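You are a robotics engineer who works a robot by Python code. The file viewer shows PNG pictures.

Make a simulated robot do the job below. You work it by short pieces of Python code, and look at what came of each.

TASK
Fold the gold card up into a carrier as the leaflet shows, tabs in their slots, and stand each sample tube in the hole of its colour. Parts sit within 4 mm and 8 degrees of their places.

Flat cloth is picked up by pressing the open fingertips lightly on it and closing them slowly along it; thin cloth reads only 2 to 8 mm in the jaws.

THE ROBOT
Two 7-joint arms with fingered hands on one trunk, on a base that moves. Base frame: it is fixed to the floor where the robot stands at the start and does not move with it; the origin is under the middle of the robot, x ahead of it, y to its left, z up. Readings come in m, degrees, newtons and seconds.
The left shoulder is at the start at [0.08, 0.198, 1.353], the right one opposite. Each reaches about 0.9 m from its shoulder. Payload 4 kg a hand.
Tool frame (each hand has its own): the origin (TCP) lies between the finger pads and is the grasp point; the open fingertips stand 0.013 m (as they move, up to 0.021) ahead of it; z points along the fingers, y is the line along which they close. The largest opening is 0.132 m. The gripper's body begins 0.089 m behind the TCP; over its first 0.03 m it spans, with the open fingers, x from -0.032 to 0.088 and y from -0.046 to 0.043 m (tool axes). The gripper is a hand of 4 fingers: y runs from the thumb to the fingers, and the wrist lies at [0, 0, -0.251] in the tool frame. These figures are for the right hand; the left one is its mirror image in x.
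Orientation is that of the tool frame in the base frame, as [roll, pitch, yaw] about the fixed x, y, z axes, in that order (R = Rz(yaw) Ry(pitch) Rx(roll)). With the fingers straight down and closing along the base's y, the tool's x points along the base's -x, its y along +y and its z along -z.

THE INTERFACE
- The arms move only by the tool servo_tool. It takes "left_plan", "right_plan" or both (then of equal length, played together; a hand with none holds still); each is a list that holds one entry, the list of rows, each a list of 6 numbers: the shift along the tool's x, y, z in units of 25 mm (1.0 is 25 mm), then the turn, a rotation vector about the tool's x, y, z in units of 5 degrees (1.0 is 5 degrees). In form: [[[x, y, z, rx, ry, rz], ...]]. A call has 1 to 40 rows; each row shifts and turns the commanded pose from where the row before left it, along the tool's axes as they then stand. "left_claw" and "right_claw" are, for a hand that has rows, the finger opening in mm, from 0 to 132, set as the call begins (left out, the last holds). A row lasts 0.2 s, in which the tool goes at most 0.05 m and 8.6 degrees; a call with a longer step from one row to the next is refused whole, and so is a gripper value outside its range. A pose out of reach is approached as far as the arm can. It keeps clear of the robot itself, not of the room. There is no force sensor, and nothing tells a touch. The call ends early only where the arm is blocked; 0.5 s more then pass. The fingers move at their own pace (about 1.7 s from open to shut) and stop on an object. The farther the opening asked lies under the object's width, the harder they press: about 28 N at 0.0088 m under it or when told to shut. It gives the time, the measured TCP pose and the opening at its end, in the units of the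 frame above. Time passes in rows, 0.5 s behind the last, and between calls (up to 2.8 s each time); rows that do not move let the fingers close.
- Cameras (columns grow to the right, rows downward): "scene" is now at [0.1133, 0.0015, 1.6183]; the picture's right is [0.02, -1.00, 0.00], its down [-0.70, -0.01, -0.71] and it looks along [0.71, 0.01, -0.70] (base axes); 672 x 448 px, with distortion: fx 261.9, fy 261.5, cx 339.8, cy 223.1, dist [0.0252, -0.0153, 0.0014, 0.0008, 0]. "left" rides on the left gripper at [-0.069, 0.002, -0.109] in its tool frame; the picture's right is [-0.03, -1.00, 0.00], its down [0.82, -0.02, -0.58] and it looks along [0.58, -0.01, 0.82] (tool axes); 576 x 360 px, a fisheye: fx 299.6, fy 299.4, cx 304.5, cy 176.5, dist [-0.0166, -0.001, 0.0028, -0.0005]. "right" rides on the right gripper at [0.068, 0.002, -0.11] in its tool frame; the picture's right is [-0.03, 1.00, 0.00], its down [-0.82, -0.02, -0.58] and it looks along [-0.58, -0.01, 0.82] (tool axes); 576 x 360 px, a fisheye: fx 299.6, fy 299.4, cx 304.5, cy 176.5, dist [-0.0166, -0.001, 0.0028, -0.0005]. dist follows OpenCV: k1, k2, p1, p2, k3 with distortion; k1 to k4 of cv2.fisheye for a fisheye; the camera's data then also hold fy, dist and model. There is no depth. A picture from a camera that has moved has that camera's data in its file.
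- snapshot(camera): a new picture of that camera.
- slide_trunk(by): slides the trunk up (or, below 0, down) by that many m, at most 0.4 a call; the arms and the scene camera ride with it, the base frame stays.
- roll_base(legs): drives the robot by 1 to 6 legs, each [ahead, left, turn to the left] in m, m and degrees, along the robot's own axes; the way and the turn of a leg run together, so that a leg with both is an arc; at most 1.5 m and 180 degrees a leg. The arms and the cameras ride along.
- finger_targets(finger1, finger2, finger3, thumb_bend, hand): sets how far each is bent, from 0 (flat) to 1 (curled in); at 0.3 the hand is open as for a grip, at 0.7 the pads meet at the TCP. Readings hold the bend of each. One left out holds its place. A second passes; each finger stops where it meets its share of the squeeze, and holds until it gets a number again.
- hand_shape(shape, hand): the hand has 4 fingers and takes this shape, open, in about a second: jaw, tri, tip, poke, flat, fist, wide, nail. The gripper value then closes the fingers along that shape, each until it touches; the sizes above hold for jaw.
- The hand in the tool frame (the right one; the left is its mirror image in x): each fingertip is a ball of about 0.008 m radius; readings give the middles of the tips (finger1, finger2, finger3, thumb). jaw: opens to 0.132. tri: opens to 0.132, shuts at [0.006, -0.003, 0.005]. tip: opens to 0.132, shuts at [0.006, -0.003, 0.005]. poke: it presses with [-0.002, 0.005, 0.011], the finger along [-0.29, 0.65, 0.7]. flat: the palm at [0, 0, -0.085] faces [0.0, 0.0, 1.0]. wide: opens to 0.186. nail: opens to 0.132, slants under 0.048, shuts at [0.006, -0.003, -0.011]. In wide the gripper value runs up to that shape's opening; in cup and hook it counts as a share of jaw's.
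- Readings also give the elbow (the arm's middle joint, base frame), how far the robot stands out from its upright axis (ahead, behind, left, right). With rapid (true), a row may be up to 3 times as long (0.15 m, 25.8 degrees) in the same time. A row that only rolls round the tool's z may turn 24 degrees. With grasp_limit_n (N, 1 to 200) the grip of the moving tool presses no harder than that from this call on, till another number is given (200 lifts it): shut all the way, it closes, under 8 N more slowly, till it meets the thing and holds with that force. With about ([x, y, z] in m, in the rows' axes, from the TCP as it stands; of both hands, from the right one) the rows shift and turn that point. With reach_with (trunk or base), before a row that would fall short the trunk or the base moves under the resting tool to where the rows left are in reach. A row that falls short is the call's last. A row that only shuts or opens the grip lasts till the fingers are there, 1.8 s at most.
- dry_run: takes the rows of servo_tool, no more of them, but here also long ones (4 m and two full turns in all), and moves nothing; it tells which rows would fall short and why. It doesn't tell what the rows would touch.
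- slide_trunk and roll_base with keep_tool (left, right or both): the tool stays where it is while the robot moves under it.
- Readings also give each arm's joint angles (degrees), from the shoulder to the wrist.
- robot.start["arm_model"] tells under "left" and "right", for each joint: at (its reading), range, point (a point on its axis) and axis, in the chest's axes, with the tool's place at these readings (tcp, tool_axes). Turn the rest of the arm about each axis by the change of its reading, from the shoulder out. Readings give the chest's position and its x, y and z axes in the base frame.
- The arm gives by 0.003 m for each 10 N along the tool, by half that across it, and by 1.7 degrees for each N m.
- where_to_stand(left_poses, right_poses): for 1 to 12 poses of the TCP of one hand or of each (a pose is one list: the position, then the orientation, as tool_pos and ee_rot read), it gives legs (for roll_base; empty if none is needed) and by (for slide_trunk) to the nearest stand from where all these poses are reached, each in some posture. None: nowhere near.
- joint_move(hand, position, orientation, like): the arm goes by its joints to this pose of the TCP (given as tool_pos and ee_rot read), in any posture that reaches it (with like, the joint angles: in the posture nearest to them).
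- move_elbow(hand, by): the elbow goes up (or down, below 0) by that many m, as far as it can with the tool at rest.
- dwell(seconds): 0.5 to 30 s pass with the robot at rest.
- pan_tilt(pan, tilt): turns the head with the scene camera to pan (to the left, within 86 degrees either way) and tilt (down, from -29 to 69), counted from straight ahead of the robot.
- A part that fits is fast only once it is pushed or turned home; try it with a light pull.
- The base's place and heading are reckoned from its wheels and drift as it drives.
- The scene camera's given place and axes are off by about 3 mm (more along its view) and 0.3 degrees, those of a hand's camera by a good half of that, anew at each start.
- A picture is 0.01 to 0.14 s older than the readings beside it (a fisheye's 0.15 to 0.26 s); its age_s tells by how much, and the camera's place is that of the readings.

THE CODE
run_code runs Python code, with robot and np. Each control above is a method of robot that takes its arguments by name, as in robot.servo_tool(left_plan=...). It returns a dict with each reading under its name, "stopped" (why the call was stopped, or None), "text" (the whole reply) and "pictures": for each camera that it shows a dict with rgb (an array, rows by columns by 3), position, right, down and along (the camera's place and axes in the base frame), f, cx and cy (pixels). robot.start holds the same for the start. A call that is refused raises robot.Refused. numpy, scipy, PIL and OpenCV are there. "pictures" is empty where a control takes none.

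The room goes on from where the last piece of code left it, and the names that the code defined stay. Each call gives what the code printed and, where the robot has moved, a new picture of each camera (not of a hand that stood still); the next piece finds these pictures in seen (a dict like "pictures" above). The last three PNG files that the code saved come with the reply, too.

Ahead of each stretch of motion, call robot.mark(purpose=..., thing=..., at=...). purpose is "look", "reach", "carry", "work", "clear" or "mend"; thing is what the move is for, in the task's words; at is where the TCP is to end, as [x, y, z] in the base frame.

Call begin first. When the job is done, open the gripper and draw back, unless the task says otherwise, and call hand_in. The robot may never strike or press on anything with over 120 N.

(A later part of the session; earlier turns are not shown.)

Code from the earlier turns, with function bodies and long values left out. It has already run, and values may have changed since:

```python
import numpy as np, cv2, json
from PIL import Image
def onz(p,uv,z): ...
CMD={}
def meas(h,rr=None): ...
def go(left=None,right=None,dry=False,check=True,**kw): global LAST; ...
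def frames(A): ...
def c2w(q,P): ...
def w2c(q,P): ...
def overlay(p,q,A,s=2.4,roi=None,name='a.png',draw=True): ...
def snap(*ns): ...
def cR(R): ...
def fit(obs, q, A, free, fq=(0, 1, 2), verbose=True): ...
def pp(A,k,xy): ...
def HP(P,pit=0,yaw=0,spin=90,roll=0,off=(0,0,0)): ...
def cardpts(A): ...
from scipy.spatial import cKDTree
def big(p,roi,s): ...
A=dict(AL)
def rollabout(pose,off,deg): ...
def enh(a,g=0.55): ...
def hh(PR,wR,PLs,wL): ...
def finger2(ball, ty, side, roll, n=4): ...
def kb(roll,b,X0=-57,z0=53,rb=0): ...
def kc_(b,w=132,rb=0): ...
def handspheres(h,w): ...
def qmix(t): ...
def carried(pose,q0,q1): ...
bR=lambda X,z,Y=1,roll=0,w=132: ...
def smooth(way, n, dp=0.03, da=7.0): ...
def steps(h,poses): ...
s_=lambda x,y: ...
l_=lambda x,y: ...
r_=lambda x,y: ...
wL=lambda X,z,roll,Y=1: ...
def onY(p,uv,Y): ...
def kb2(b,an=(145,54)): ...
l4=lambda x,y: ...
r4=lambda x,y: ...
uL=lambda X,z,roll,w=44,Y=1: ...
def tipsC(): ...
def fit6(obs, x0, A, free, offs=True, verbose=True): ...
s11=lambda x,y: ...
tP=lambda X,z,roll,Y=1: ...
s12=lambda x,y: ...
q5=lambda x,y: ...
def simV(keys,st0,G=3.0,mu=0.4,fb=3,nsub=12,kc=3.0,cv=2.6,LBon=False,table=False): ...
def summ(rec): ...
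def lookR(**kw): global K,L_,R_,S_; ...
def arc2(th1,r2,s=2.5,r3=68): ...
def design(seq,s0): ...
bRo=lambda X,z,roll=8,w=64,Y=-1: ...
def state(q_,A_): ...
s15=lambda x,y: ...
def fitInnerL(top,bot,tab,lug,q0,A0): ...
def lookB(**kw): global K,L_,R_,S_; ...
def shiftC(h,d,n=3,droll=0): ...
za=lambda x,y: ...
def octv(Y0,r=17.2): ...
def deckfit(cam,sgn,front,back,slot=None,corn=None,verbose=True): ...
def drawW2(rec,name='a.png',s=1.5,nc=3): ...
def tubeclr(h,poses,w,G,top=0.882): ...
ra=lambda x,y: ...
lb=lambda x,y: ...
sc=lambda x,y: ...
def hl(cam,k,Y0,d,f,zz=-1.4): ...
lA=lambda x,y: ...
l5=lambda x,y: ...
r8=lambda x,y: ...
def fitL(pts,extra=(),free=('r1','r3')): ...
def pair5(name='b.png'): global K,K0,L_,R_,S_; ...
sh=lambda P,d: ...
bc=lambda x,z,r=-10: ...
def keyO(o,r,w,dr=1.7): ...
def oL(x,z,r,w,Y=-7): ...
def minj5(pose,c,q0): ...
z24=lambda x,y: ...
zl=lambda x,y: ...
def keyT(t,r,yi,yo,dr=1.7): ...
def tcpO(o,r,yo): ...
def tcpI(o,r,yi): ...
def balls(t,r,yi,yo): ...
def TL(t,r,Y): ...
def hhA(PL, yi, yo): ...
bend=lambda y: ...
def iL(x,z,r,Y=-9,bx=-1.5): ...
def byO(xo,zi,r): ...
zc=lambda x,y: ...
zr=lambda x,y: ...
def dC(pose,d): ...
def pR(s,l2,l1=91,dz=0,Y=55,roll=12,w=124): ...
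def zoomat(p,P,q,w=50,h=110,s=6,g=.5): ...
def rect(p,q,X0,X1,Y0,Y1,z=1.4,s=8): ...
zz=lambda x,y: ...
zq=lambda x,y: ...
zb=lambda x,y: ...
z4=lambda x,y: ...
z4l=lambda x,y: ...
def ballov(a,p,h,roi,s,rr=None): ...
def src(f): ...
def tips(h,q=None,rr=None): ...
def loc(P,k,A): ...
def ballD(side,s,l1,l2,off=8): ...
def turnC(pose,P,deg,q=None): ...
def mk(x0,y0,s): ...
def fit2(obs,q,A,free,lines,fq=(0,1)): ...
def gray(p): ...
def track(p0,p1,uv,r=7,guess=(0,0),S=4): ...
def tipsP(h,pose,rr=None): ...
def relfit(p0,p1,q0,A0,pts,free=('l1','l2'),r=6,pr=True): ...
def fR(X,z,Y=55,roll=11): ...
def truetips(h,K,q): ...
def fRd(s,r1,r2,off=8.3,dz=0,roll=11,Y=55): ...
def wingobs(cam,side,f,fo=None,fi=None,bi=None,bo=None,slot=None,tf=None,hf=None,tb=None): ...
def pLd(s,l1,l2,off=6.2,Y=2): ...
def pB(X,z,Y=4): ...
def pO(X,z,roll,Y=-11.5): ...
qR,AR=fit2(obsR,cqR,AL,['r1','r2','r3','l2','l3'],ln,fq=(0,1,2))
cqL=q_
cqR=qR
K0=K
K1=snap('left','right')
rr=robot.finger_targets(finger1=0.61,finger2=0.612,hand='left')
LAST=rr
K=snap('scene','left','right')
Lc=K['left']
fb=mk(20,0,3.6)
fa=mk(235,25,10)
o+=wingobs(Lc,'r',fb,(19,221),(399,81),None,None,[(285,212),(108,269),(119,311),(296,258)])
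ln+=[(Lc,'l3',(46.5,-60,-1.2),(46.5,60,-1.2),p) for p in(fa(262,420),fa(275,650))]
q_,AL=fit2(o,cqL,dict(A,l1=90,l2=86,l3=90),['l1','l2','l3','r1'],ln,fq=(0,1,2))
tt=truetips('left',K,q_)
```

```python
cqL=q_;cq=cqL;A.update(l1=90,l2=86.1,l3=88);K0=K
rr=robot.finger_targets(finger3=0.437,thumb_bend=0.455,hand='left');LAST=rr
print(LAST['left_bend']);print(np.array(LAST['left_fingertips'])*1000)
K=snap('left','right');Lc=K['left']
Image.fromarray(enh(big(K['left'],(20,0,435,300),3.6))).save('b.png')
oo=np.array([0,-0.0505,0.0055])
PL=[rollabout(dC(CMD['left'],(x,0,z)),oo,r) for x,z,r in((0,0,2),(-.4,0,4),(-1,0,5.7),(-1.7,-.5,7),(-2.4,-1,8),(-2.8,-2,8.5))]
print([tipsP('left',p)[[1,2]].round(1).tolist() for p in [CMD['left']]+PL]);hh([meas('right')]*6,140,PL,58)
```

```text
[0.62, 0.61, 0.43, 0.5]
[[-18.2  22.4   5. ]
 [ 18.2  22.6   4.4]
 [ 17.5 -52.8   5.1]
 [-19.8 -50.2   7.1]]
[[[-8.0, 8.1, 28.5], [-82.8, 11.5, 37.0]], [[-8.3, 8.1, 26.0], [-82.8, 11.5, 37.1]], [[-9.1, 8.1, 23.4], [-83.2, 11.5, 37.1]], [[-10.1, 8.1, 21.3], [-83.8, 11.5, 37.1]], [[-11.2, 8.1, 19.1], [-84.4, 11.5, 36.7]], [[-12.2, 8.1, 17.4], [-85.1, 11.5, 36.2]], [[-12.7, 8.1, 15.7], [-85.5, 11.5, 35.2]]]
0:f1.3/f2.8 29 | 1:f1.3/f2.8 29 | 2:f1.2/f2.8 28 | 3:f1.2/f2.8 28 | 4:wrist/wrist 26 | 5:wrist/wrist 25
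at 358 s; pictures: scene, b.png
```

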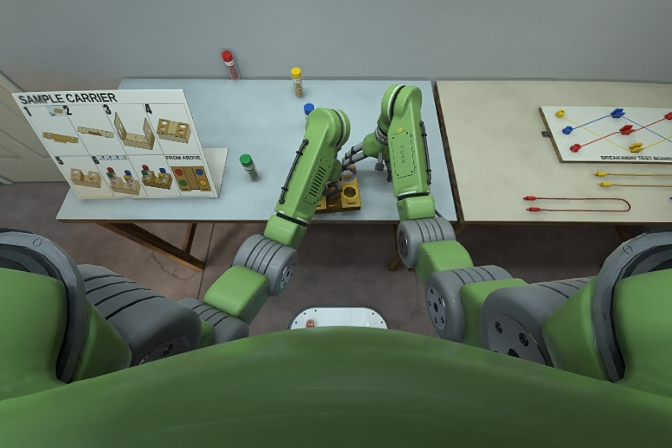

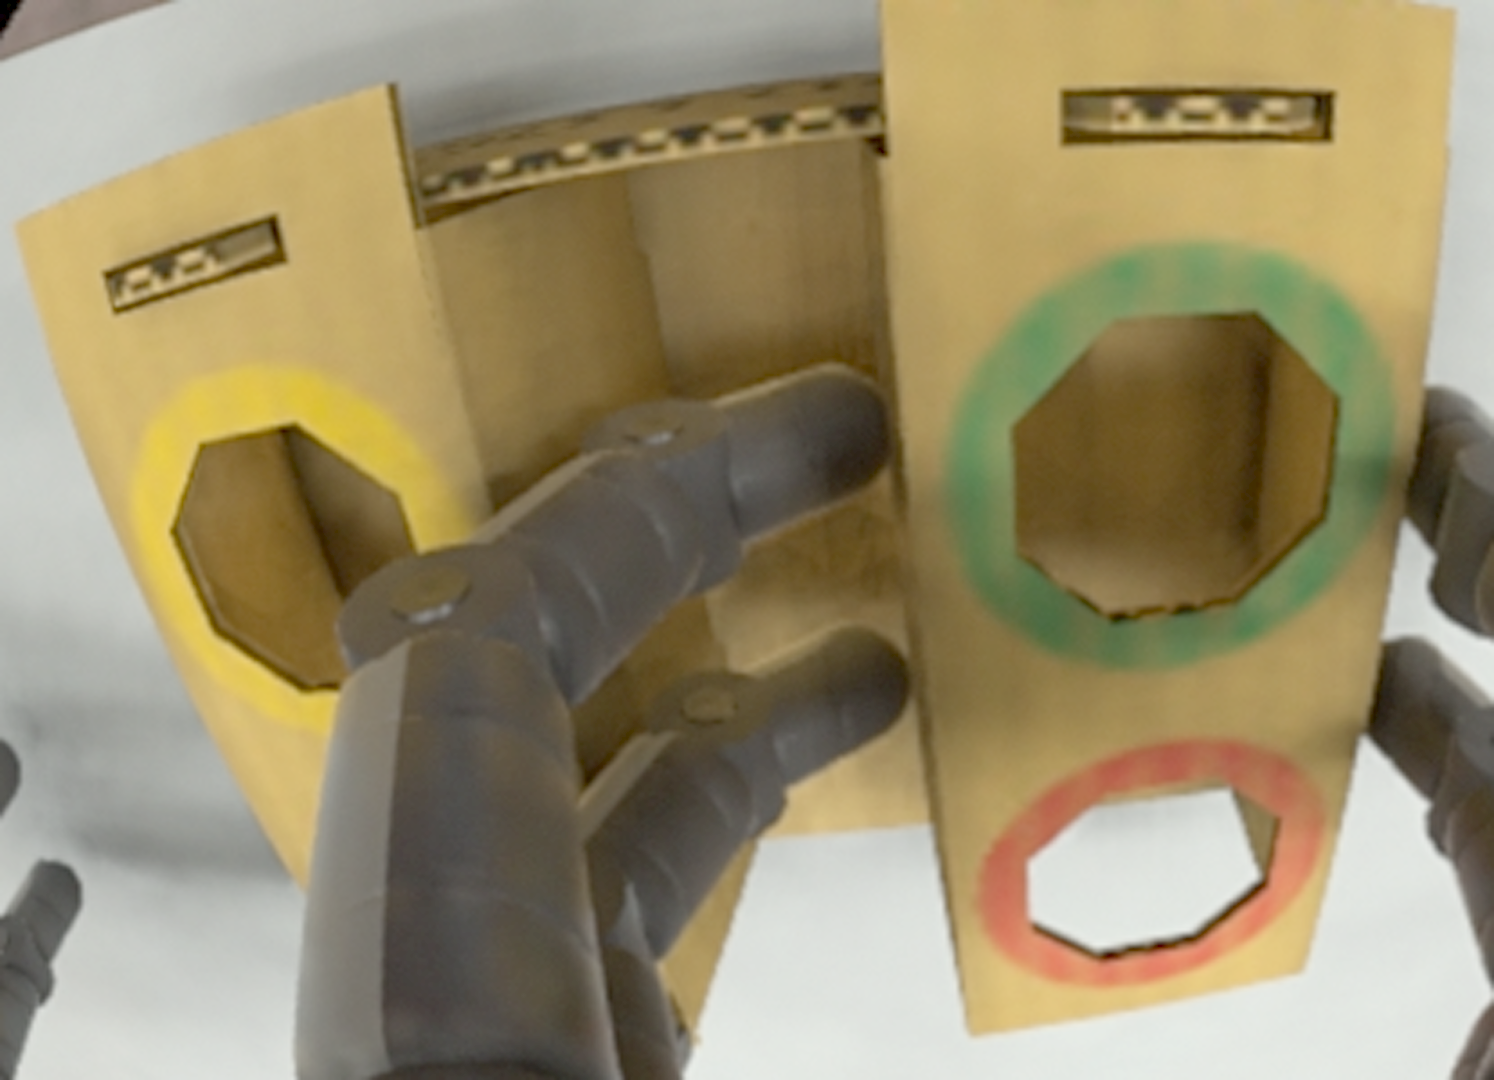

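```python
PL=[rollabout(dC(CMD['left'],(x,0,z)),oo,r) for x,z,r in((0,0,1.7),(-.2,0,3.4),(-.5,0,5),(-.9,-.5,6.4),(-1.4,-1,7.6),(-1.9,-2,8.5))]
robot.mark(purpose='work',thing='left inner wall: tabs into the base slots',at=PL[-1][0].tolist())
K0=K
go(left=PL)
print(LAST['left_bend']);print(np.array(LAST['left_fingertips'])*1000)
K=snap('left','right');Lc=K['left']
Image.fromarray(enh(big(K['left'],(20,0,465,320),3.3))).save('b.png')
Image.fromarray(enh(big(K['left'],(235,25,325,245),6),0.45)).save('a.png')
Image.fromarray(np.hstack([enh(big(k['right'],(480,0,560,130),6),0.5) for k in(K0,K)])).save('c.png')
```

```text
t 359.8 stopped None
  left pos [ 1.2272 -0.5431  0.8113] err mm [-0.7  0.4  2.6] deg [ 0.1 -0.6  0.2] w 0.0577 q [-26.3, 3.5, 46.1, 56.1, 106.4, 147.2, 54.6]
  right pos [ 1.3909 -0.5396  0.8186] err mm [0.7 1.7 1.9] deg [0.3 0.5 0. ] w 0.1444 q [-6.9, 19.7, 19.1, 72.4, 139.1, 138.3, 54.2]
NOTE ["left joints allow a turn about the tool's z of: [250.0, -130.0]"]
[0.62, 0.62, 0.43, 0.5]
[[-17.9  22.3   2.2]
 [ 18.2  21.4   5.1]
 [ 17.5 -52.8   5.1]
 [-17.3 -50.4   8.4]]
at 360 s; pictures: scene, left, b.png, a.png, c.png
```

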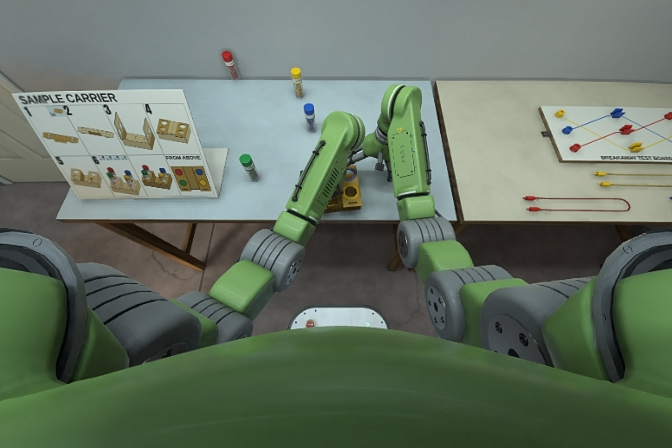

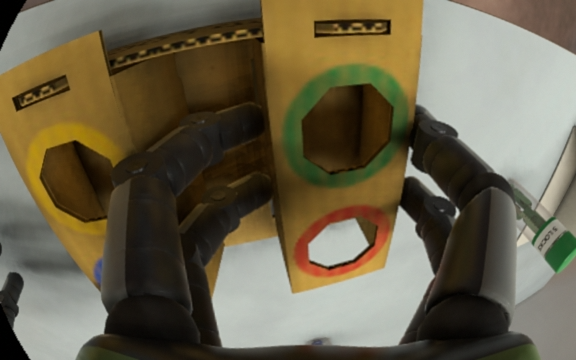

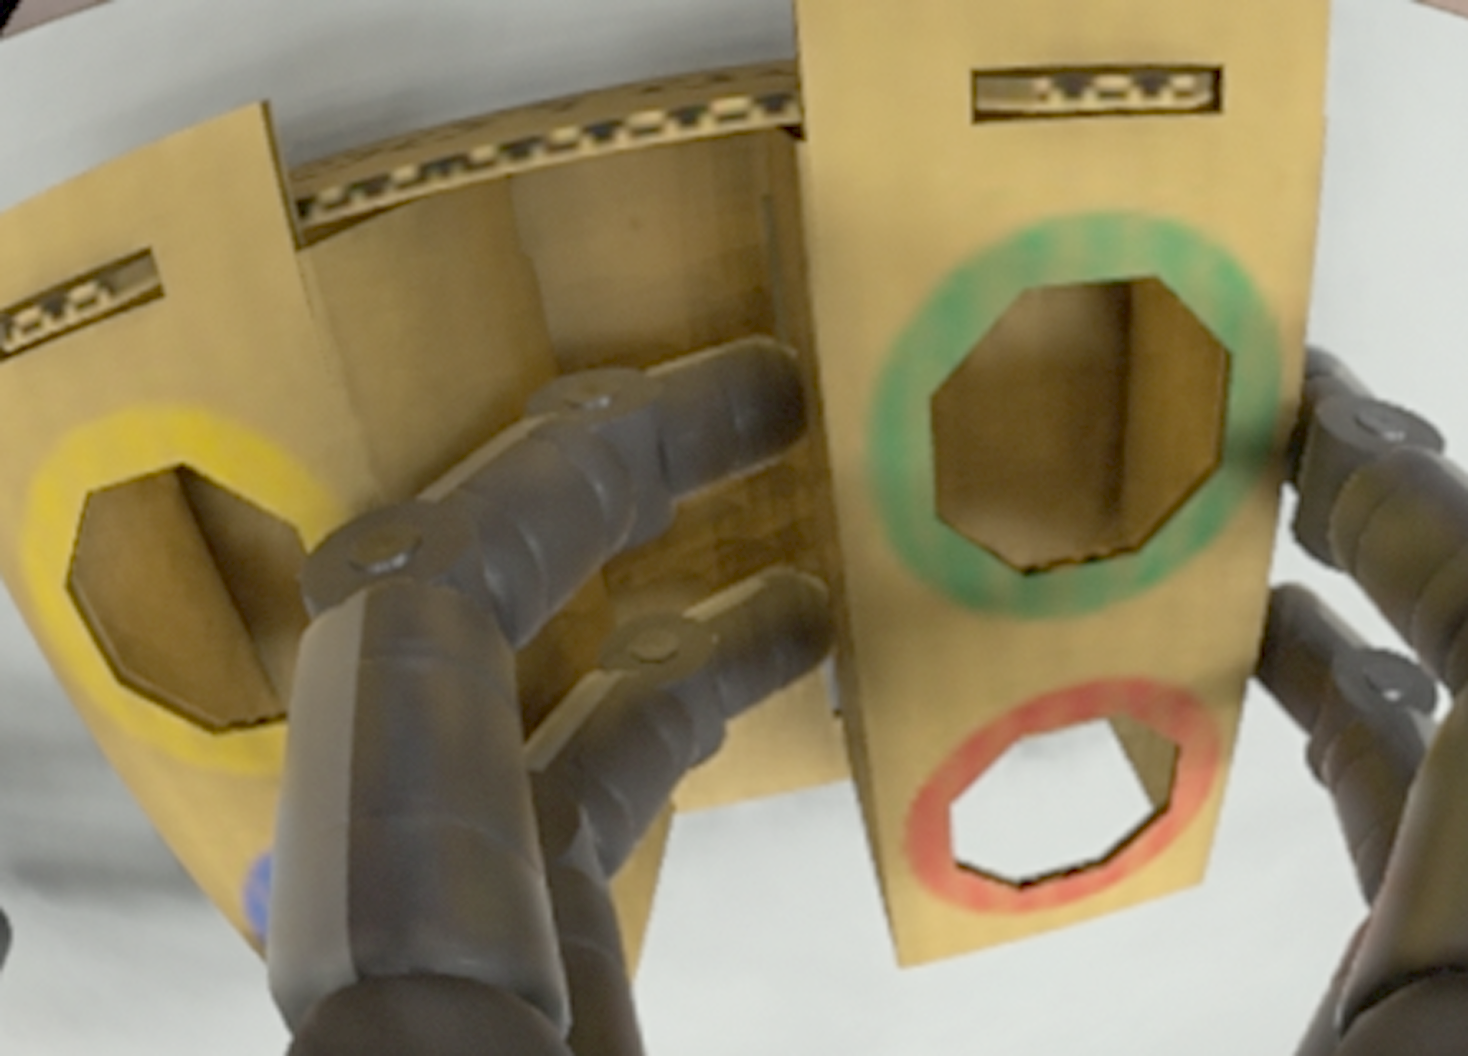

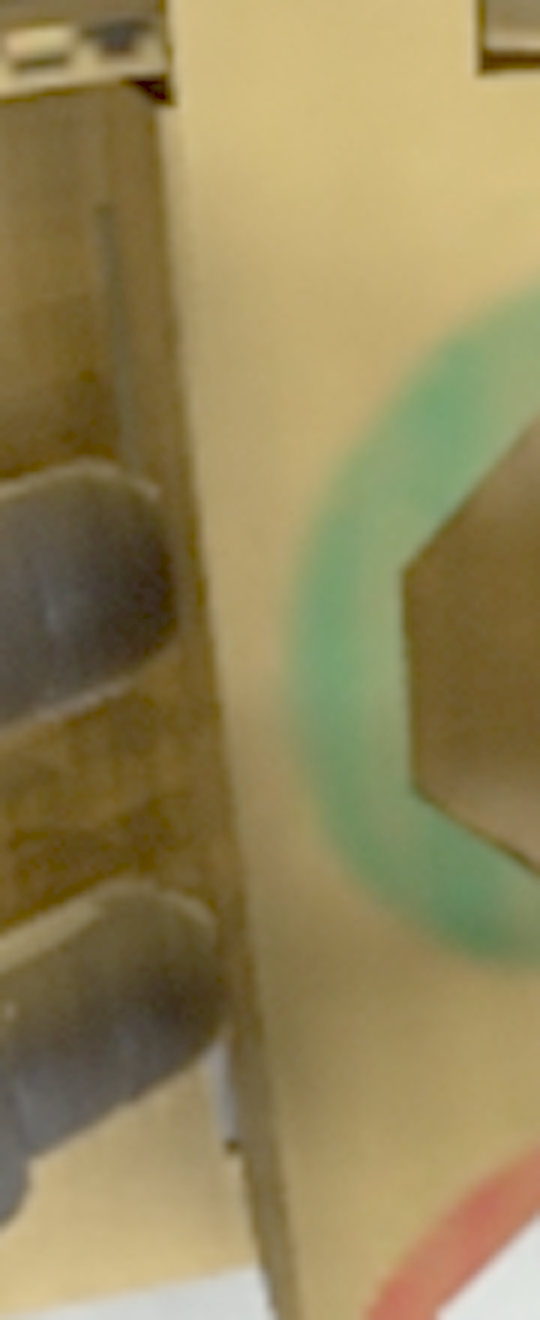

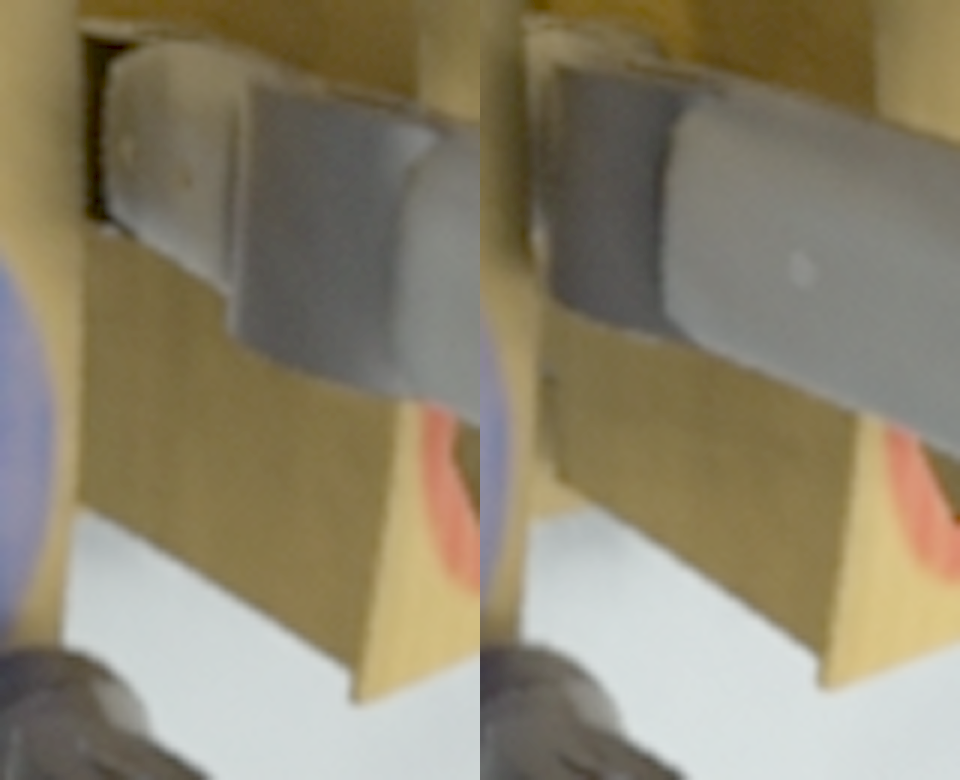

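```python
K=snap()
Image.fromarray(enh(big(K['left'],(0,0,576,360),2.4),0.7)).save('a.png')
Image.fromarray(enh(big(K['right'],(0,0,576,360),2.4),0.7)).save('b.png')
Image.fromarray(big(K['scene'],(200,100,480,340),4)).save('c.png')
print(LAST['text'])
print(tips('left').round(1));print(tips('right').round(1))
```

```text
time_s: 359.8
left_tool_pos: [1.2272, -0.5431, 0.8113]
left_ee_rot: [-165.0, 0.1, 66.0]
left_width: 0.0577
left_shape: fingers
left_bend: [0.62, 0.62, 0.43, 0.5]
left_fingertips: [[-0.0179, 0.0223, 0.0022], [0.0182, 0.0214, 0.0051], [0.0175, -0.0528, 0.0051], [-0.0173, -0.0504, 0.0084]]
left_joint angles: [-26.3, 3.5, 46.1, 56.1, 106.4, 147.2, 54.6]
left_elbow: [1.0429, -0.7521, 1.0064]
right_tool_pos: [1.3909, -0.5396, 0.8186]
right_ee_rot: [168.4, 0.0, -122.5]
right_width: 0.1444
right_shape: fingers
right_bend: [0.2, 0.3, 0.3, 0.3]
right_fingertips: [[0.0184, 0.0851, 0.0015], [-0.0185, 0.0747, 0.0061], [-0.0177, -0.0746, 0.006], [0.0184, -0.0734, 0.0063]]
right_joint angles: [-6.9, 19.7, 19.1, 72.4, 139.1, 138.3, 54.2]
right_elbow: [1.331, -0.8473, 0.9905]
left joints allow a turn about the tool's z of: [250.0, -130.0]
trunk travel left (down, up): [-0.665, 0.175]
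robot x, y, heading: [1.0571, -1.0094, 63.7]
stands out: [0.626, 0.275, 0.288, 0.275]
chest position: [1.0583, -1.0099, 1.2556]
chest axes: [[0.4453, 0.8954, -0.0015], [-0.8954, 0.4453, 0.0005], [0.0012, 0.0011, 1.0]]
head pan, tilt: [0.0, 66.1]
[[-14.2 -27.7  20.9]
 [-14.    8.5  18.3]
 [-85.6  11.4  37.5]
 [-85.9 -23.4  33.8]]
[[ 28.   52.1  51.7]
 [ 44.6  86.3  45.1]
 [187.6  55.8  15.2]
 [179.1  20.7  15.2]]
at 360 s; pictures: a.png, b.png, c.png
```

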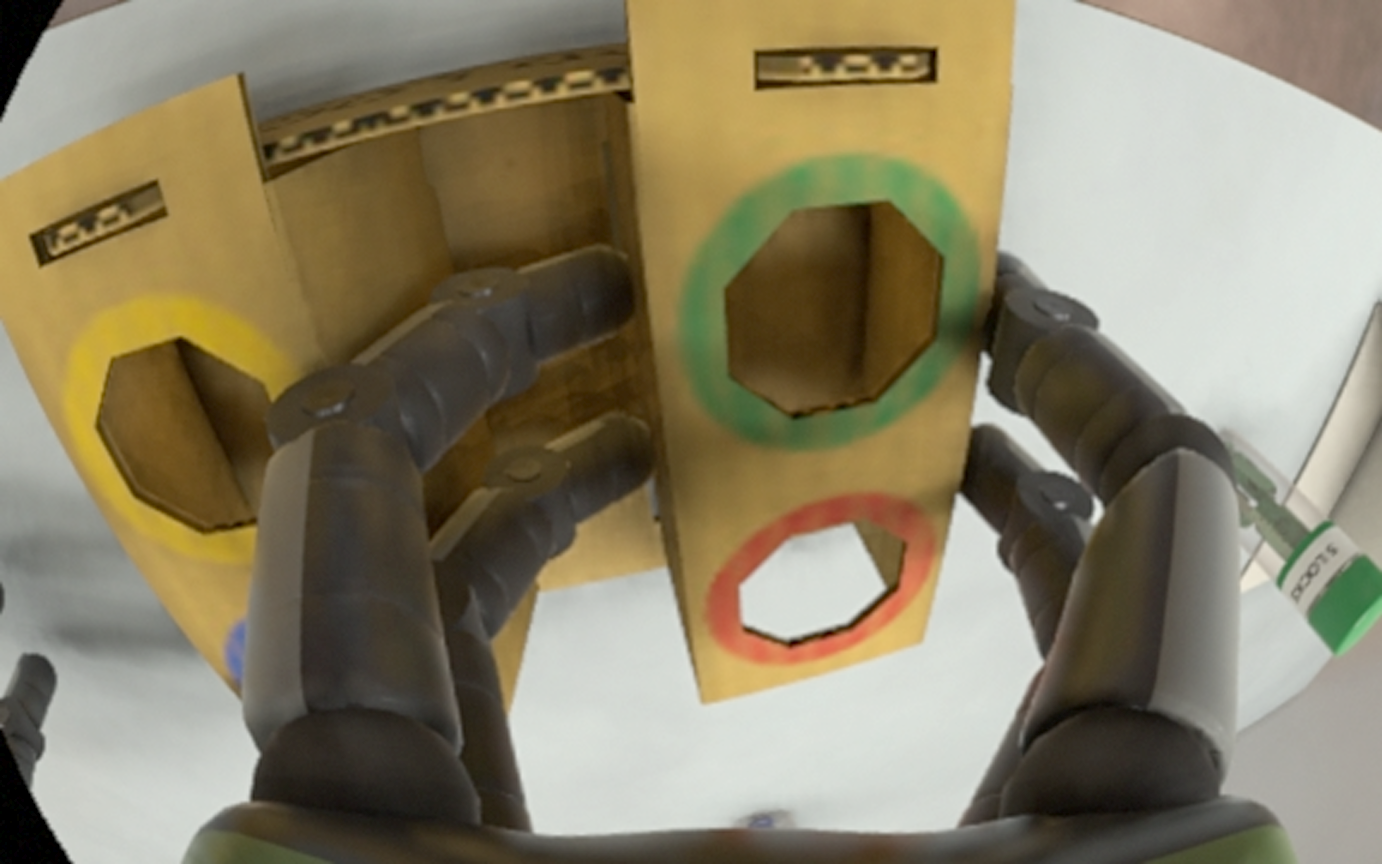

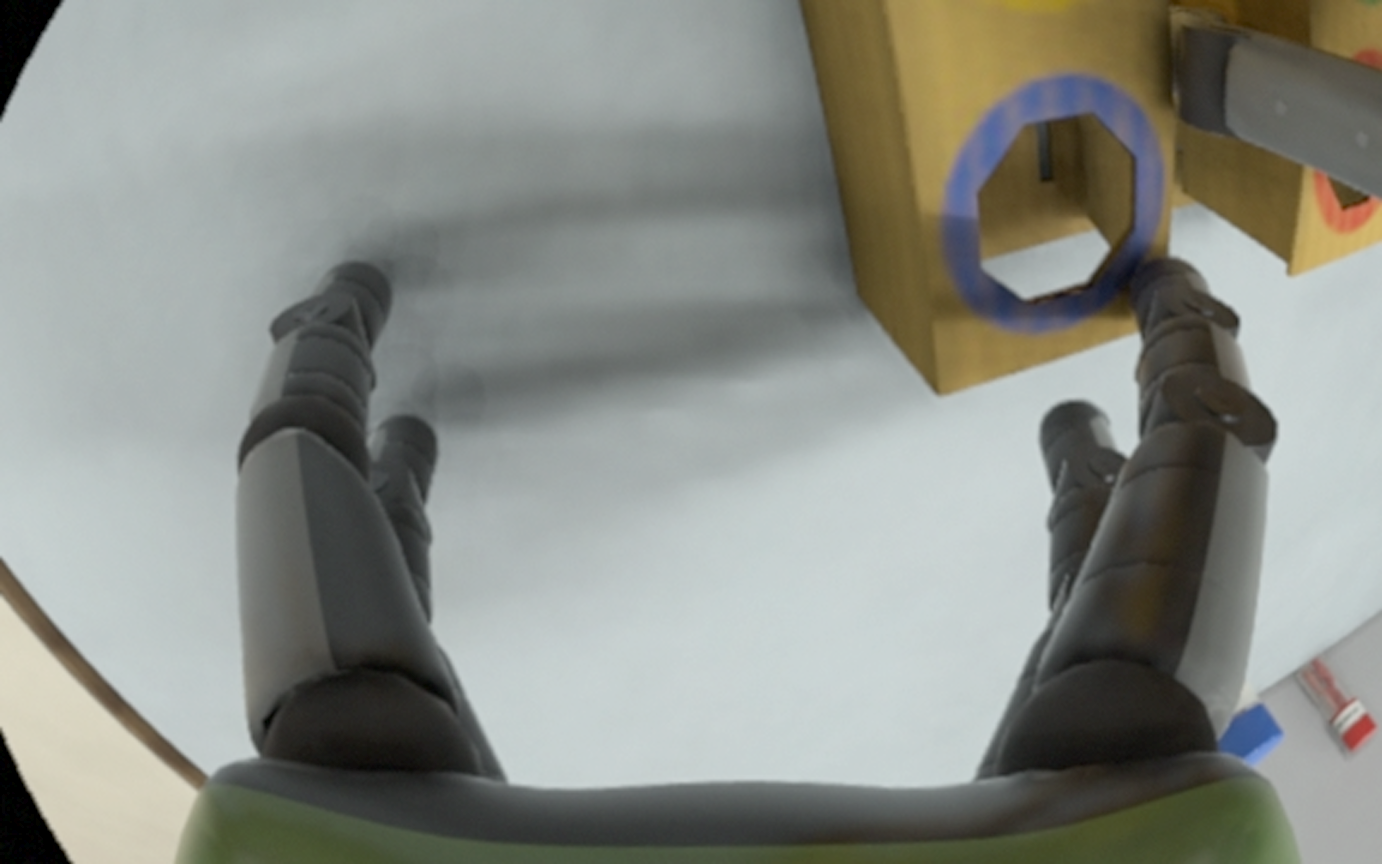

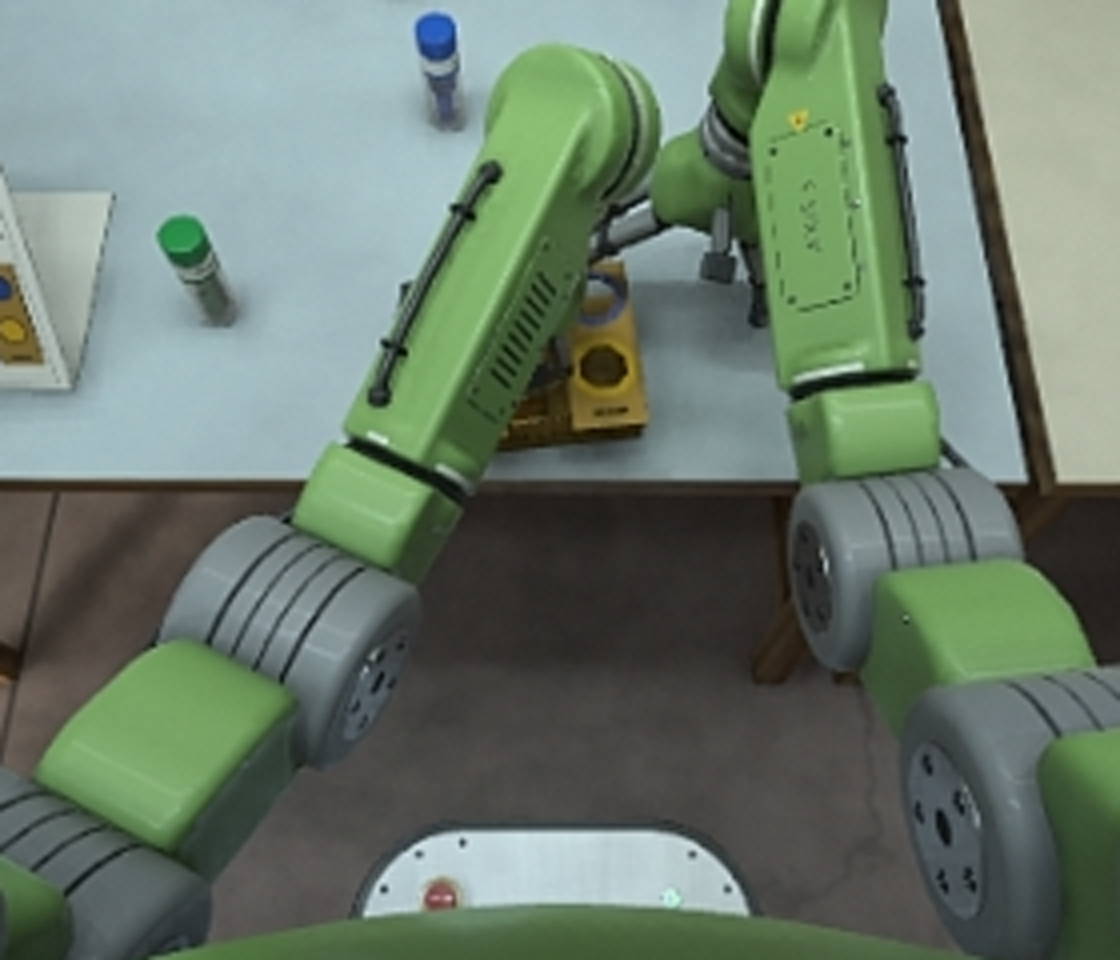

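```python
Image.fromarray(enh(big(K['left'],(220,30,310,130),10),0.5)).save('a.png')
Image.fromarray(enh(big(K['left'],(230,170,320,300),8),0.5)).save('b.png')
Image.fromarray(enh(big(K['right'],(470,30,576,130),10),0.5)).save('c.png')
ol=wingobs(K['left'],'l',z24,bi=(704,703),bo=(922,641),slot=[(755,50),(938,47),(937,83),(756,88)])
orr=wingobs(K['left'],'r',z24,fi=(241,73),slot=[(160,181),(29,235),(41,267),(168,213)])
q1,A1=fit(ol+orr,cqL,A,['l1','l2','r1','r2'])
```

```text
[0.8427 0.0881 7.0509 0.7825] {'e': 89.0, 'r1': 88.8, 'r2': 89.3, 'r3': 81.0, 'l1': 89.3, 'l2': 89.1, 'l3': 88.0} res [[0.5, -0.2], [1.2, -2.3], [-0.2, 0.8], [-0.2, 0.5], [-0.4, -0.0], [-0.0, 1.0], [-0.9, -0.6], [-0.3, -1.0], [0.1, -0.2], [-0.2, -0.5], [0.9, 0.5]]
at 360 s; pictures: a.png, b.png, c.png
```

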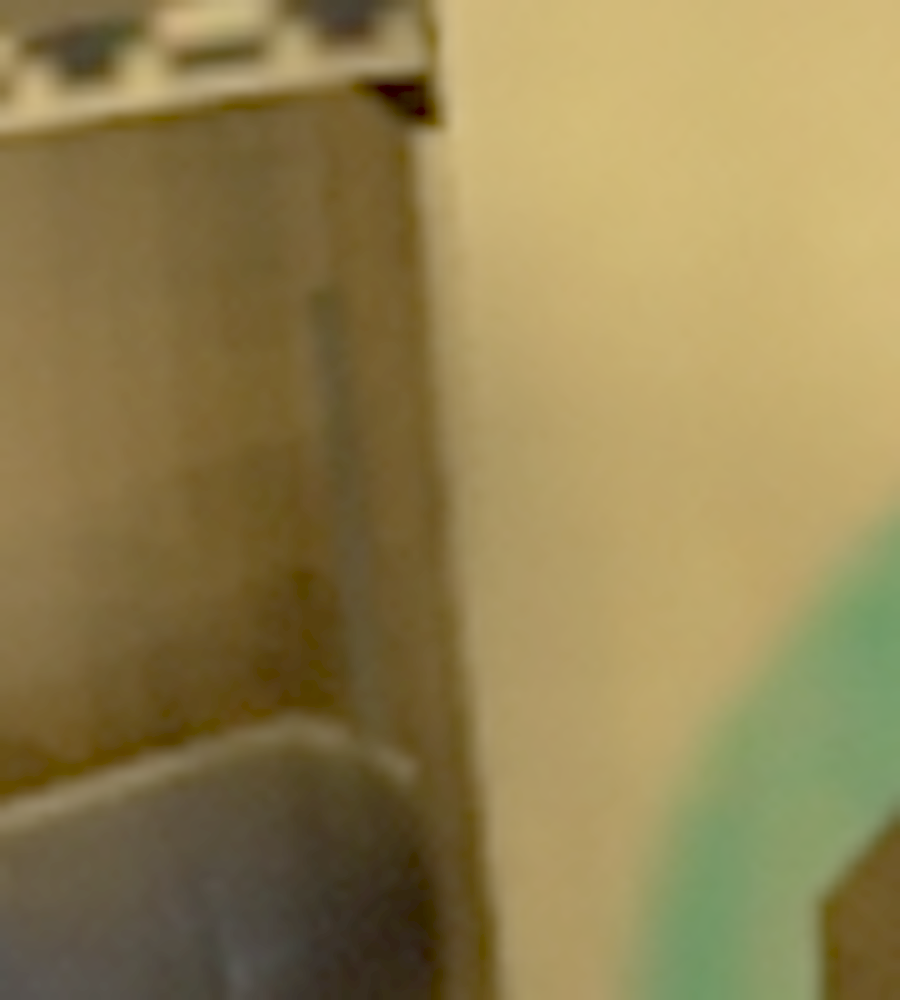

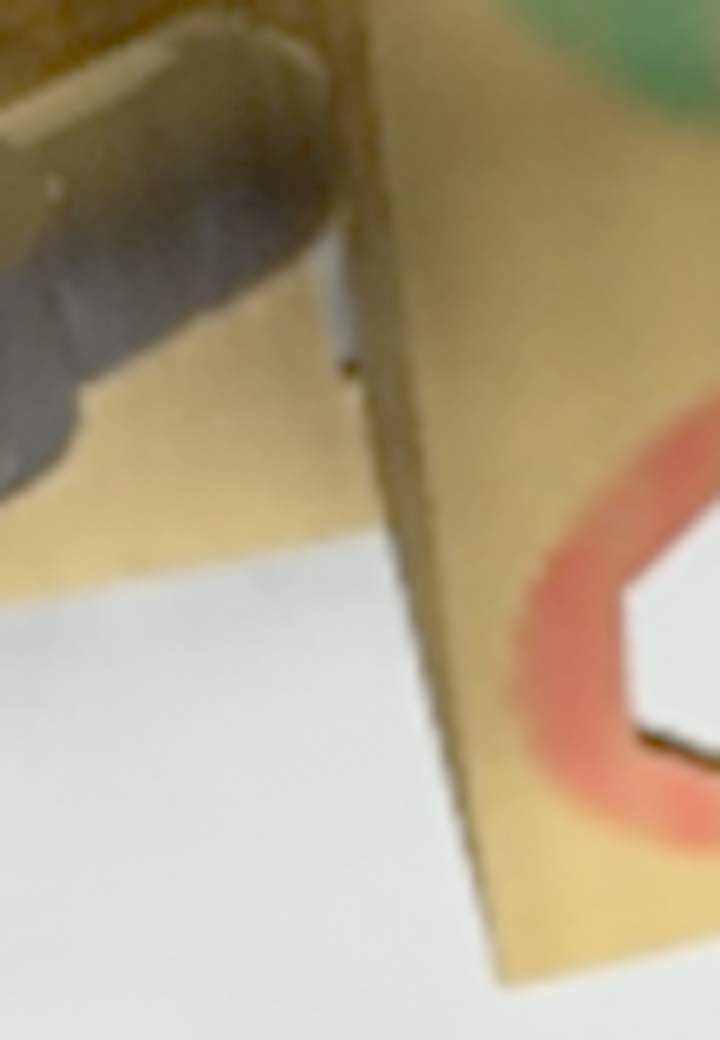

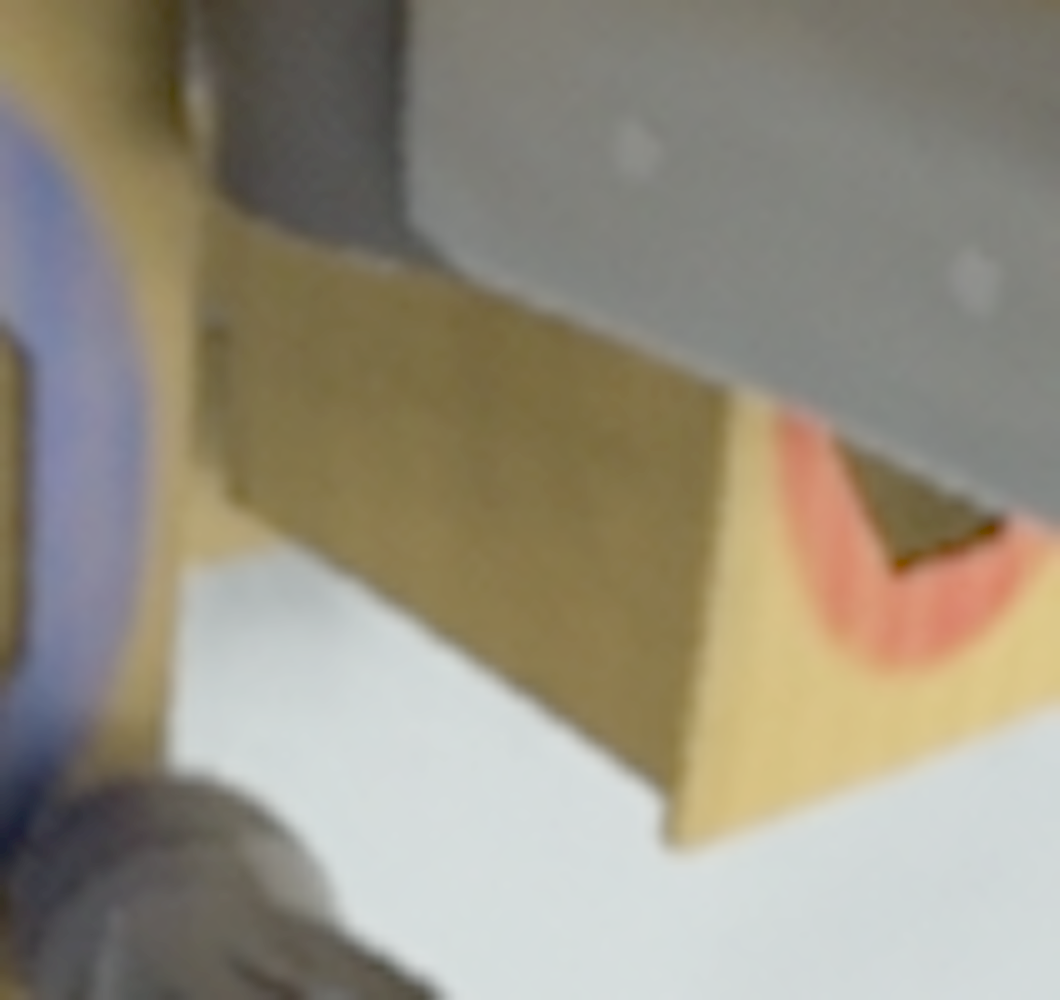

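```python
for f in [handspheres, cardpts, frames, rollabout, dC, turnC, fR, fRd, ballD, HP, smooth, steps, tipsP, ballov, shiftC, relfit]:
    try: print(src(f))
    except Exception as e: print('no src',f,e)
cqL=list(q1);cq=cqL
A=dict(A1);A.update(l1=90,l2=89,l3=91,r1=91,r2=87,r3=79)
print(truetips('left',K,cqL).round(1))
print(tipsP('left',CMD['left']).round(1))
```

```text
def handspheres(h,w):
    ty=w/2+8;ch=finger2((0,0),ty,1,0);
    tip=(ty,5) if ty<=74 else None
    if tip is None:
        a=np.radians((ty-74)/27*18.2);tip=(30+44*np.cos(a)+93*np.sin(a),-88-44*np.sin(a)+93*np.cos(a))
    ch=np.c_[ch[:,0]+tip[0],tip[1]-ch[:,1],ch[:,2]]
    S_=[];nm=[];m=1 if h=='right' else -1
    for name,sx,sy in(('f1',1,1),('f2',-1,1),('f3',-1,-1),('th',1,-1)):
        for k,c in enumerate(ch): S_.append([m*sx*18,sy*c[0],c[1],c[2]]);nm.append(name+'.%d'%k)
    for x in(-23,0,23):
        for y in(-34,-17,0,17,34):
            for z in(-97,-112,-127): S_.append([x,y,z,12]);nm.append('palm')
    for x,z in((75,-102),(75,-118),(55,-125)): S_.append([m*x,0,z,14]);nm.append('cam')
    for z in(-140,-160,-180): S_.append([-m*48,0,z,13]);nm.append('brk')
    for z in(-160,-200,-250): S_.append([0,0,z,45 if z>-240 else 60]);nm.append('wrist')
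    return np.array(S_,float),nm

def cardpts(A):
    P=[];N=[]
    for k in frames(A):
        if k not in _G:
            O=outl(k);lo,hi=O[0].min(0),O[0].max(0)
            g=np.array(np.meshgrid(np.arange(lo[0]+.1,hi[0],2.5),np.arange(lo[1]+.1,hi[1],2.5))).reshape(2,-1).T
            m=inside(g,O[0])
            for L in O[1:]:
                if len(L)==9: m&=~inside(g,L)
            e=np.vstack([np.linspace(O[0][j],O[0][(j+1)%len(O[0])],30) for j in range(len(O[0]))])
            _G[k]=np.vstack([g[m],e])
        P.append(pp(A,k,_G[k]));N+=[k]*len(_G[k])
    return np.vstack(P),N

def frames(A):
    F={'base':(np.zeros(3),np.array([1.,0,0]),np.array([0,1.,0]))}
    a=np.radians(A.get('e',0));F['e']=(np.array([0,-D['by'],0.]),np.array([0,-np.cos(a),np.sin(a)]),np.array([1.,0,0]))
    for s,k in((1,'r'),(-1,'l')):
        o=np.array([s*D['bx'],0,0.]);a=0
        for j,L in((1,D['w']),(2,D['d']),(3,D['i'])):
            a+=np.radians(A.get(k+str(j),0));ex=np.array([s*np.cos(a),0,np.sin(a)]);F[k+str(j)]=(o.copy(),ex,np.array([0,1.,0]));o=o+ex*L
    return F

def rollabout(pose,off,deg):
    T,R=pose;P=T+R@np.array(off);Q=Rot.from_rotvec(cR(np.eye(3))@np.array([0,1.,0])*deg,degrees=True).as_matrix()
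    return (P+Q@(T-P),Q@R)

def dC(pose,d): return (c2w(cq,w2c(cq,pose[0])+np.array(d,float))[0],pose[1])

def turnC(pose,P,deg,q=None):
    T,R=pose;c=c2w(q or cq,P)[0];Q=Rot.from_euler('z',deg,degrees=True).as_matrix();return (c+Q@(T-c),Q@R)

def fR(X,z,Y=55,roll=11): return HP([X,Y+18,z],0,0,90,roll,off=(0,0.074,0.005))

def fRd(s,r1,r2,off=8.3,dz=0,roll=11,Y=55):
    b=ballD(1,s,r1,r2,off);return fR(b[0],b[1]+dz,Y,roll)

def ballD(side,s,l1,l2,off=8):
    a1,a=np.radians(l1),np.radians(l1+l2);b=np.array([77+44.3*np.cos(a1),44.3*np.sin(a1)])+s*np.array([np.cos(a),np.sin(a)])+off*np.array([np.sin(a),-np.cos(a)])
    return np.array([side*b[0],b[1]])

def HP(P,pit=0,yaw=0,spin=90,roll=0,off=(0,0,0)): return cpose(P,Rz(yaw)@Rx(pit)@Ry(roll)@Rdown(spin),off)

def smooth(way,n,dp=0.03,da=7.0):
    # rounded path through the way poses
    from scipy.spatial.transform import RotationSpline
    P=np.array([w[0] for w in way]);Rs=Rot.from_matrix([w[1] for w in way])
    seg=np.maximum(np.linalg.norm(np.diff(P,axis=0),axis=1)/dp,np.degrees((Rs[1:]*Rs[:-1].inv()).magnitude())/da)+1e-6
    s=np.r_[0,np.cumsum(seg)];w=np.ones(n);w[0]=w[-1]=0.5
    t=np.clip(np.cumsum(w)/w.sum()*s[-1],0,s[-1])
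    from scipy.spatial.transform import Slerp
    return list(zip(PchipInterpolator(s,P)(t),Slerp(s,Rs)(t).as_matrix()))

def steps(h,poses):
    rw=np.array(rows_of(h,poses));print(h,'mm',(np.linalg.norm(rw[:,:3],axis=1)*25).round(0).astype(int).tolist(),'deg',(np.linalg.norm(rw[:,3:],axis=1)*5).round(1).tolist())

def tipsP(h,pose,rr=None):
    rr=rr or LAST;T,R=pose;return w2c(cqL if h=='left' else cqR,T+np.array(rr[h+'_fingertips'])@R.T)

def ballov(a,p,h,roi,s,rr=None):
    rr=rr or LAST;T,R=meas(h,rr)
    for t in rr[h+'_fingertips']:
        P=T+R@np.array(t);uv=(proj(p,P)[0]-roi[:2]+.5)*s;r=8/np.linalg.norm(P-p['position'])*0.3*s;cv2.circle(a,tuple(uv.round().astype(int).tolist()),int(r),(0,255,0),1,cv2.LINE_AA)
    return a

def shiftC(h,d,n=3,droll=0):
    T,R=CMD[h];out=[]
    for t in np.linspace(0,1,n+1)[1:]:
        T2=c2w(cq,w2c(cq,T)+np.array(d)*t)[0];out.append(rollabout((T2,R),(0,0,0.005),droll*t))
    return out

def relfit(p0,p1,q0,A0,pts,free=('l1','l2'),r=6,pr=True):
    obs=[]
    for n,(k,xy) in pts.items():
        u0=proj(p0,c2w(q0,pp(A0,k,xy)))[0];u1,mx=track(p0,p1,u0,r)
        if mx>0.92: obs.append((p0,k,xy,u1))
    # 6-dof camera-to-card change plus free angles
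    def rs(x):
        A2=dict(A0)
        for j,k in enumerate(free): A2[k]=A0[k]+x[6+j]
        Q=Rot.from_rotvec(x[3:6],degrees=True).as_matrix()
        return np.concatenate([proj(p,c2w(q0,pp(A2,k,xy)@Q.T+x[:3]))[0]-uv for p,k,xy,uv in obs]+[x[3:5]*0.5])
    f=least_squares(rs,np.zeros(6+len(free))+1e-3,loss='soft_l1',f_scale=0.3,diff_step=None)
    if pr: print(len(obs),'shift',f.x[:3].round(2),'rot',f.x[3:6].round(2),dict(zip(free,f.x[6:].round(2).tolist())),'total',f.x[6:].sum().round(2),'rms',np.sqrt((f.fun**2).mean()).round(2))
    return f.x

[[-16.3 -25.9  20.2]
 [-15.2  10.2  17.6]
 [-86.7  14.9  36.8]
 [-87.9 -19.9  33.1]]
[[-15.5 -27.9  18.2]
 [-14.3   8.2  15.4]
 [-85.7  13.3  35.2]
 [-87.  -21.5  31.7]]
at 360 s; pictures: none, as the robot has not moved
```

```python
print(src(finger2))
def hs2(h,yi,yo):
    Si,nm=handspheres(h,2*(yi-8));So,_=handspheres(h,2*(yo-8))
    m=np.array([n.startswith(('f3','th')) for n in nm]);Si[m]=So[m];return Si,nm
def clear2(h,poses,yi,yo,A,n=3,q=None):
    q=q or (cqL if h=='left' else cqR)
    yi=np.broadcast_to(yi,len(poses));yo=np.broadcast_to(yo,len(poses));As=A if isinstance(A,list) else [A]*len(poses);last=None
    for i,((T,R),a,b,Ai) in enumerate(zip(poses,yi,yo,As)):
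        if Ai is not last: P,N=cardpts(Ai);tr={k:cKDTree(P[np.array(N)==k]) for k in set(N)};last=Ai
        S_,nm=hs2(h,a,b);c=w2c(q,T+S_[:,:3]/1000@R.T);res={}
        for k,t in tr.items():
            d=t.query(c)[0]-S_[:,3]-1
            for j,x in enumerate(d):
                key=(nm[j].split('.')[0],k)
                if key not in res or x<res[key][0]: res[key]=(x,nm[j])
        o=sorted([(v[0],v[1],k[1]) for k,v in res.items()])[:n]
        print(i,', '.join('%s/%s %.1f'%(b_,c_,a_) for a_,b_,c_ in o))
def hh2(PR,yR,PL,yL):
    out=[];n=max(len(PR),len(PL));PR=list(PR)+[PR[-1]]*(n-len(PR));PL=list(PL)+[PL[-1]]*(n-len(PL))
    S1,n1=hs2('right',*yR);S2,n2=hs2('left',*yL)
    for i,((T,R),(T2,R2)) in enumerate(zip(PR,PL)):
        a=T*1000+S1[:,:3]@R.T;b=T2*1000+S2[:,:3]@R2.T
        d=np.linalg.norm(a[:,None]-b[None],axis=2)-S1[:,3:4]-S2[:,3][None];j,k=np.unravel_index(d.argmin(),d.shape);out.append('%d:%s/%s %.0f'%(i,n1[j],n2[k],d[j,k]))
    print(' | '.join(out))
P0=CMD['left']
clear2('left',[meas('left'),P0],22,52,A,8)
ps=[rollabout(P0,(0,0.026,0.005),-a) for a in (0,3,6,9,12,15)]
clear2('left',ps,26,60,A,8)
```

```text
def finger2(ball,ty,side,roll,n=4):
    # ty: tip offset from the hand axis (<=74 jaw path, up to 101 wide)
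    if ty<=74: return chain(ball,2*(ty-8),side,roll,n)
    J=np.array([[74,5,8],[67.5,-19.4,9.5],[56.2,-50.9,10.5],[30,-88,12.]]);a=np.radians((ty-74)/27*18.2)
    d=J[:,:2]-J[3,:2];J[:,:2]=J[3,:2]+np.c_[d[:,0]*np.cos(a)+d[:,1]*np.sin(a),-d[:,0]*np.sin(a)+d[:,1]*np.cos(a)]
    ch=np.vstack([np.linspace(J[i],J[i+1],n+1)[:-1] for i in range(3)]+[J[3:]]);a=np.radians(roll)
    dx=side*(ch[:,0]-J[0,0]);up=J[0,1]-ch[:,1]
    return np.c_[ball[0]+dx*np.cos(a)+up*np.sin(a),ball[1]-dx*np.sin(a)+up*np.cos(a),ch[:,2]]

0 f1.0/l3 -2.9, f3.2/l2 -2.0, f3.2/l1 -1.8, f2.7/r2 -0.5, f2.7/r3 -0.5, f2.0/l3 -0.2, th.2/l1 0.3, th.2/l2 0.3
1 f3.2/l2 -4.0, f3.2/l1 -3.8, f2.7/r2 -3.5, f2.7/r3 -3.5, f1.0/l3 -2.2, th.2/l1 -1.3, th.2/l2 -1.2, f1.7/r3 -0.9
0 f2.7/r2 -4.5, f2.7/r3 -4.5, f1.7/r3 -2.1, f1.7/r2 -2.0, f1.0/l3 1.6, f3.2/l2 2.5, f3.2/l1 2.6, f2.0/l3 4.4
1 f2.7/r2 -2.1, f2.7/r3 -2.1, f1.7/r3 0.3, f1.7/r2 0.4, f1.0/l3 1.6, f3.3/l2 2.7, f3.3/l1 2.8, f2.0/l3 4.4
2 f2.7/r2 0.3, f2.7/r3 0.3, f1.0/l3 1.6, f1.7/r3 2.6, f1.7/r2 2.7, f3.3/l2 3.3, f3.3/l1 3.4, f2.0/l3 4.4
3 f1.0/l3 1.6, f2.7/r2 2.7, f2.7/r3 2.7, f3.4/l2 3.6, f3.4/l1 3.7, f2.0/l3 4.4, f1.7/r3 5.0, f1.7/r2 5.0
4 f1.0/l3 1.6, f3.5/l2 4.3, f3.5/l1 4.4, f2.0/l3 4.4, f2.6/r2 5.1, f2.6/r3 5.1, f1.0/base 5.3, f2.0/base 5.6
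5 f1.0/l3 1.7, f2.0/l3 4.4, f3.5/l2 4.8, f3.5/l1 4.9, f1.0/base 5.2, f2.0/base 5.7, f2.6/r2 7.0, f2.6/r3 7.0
at 360 s; pictures: none, as the robot has not moved
```

```python
P0=CMD['left']
ps=[dC(rollabout(P0,(0,0.022,0.005),-a),(dx,0,dz)) for a,dx,dz in((3,0.5,0.5),(6,1.5,1),(9,3,1.5),(12,5,2.5),(14,7,4),(15.5,9,6))]
clear2('left',ps,22,69,A,5)
robot.mark(purpose='clear',thing='left inner wall',at=ps[-1][0].tolist())
rr=robot.finger_targets(finger3=0.33,thumb_bend=0.33,hand='left');LAST=rr;print(rr['left_bend'])
go(left=ps)
K=snap()
Image.fromarray(enh(big(K['left'],(0,0,576,360),2.4),0.7)).save('a.png')
Image.fromarray(enh(big(K['right'],(400,0,576,150),6),0.6)).save('b.png')
print(tips('left').round(1),LAST['left_bend'])
```

```text
0 f1.0/l3 -1.7, f2.7/r2 -1.1, f2.7/r3 -1.1, f2.0/l3 1.1, f1.7/r3 1.3
1 f1.0/l3 -0.7, f2.7/r2 1.0, f2.7/r3 1.0, f2.0/l3 2.1, f1.7/r3 3.2
2 f1.0/l3 0.8, f2.6/r2 2.2, f2.6/r3 2.2, f2.0/l3 3.6, f1.7/r3 4.7
3 f1.0/l3 2.7, f2.6/r2 2.7, f2.6/r3 2.7, f1.6/r3 5.2, f1.6/r2 5.3
4 f2.6/r2 3.1, f2.6/r3 3.1, f3.4/l2 4.7, f3.4/l1 4.7, f1.0/l3 4.8
5 f2.5/r3 3.0, f2.5/r2 3.0, f3.4/l2 3.3, f3.4/l1 3.4, f1.5/r3 5.6
[0.6, 0.6, 0.33, 0.36]
t 362.7 stopped None
  left pos [ 1.2335 -0.5453  0.8074] err mm [-0.9  0.6 -1.6] deg [-0.2  0.  -0. ] w 0.0805 q [-19.8, -0.3, 42.2, 68.7, 124.3, 141.9, 56.6]
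  right pos [ 1.3904 -0.5392  0.8184] err mm [0.2 2.1 1.7] deg [0.2 0.6 0.2] w 0.145 q [-6.9, 19.6, 19.2, 72.5, 139.1, 138.5, 54.0]
NOTE ["left joints allow a turn about the tool's z of: [240.0, -120.0]"]
[[  -7.9  -27.6   20.1]
 [  -5.6    8.3   20.5]
 [ -96.6   15.    20.4]
 [-102.8  -20.    19.4]] [0.61, 0.61, 0.33, 0.34]
at 363 s; pictures: scene, left, a.png, b.png
```

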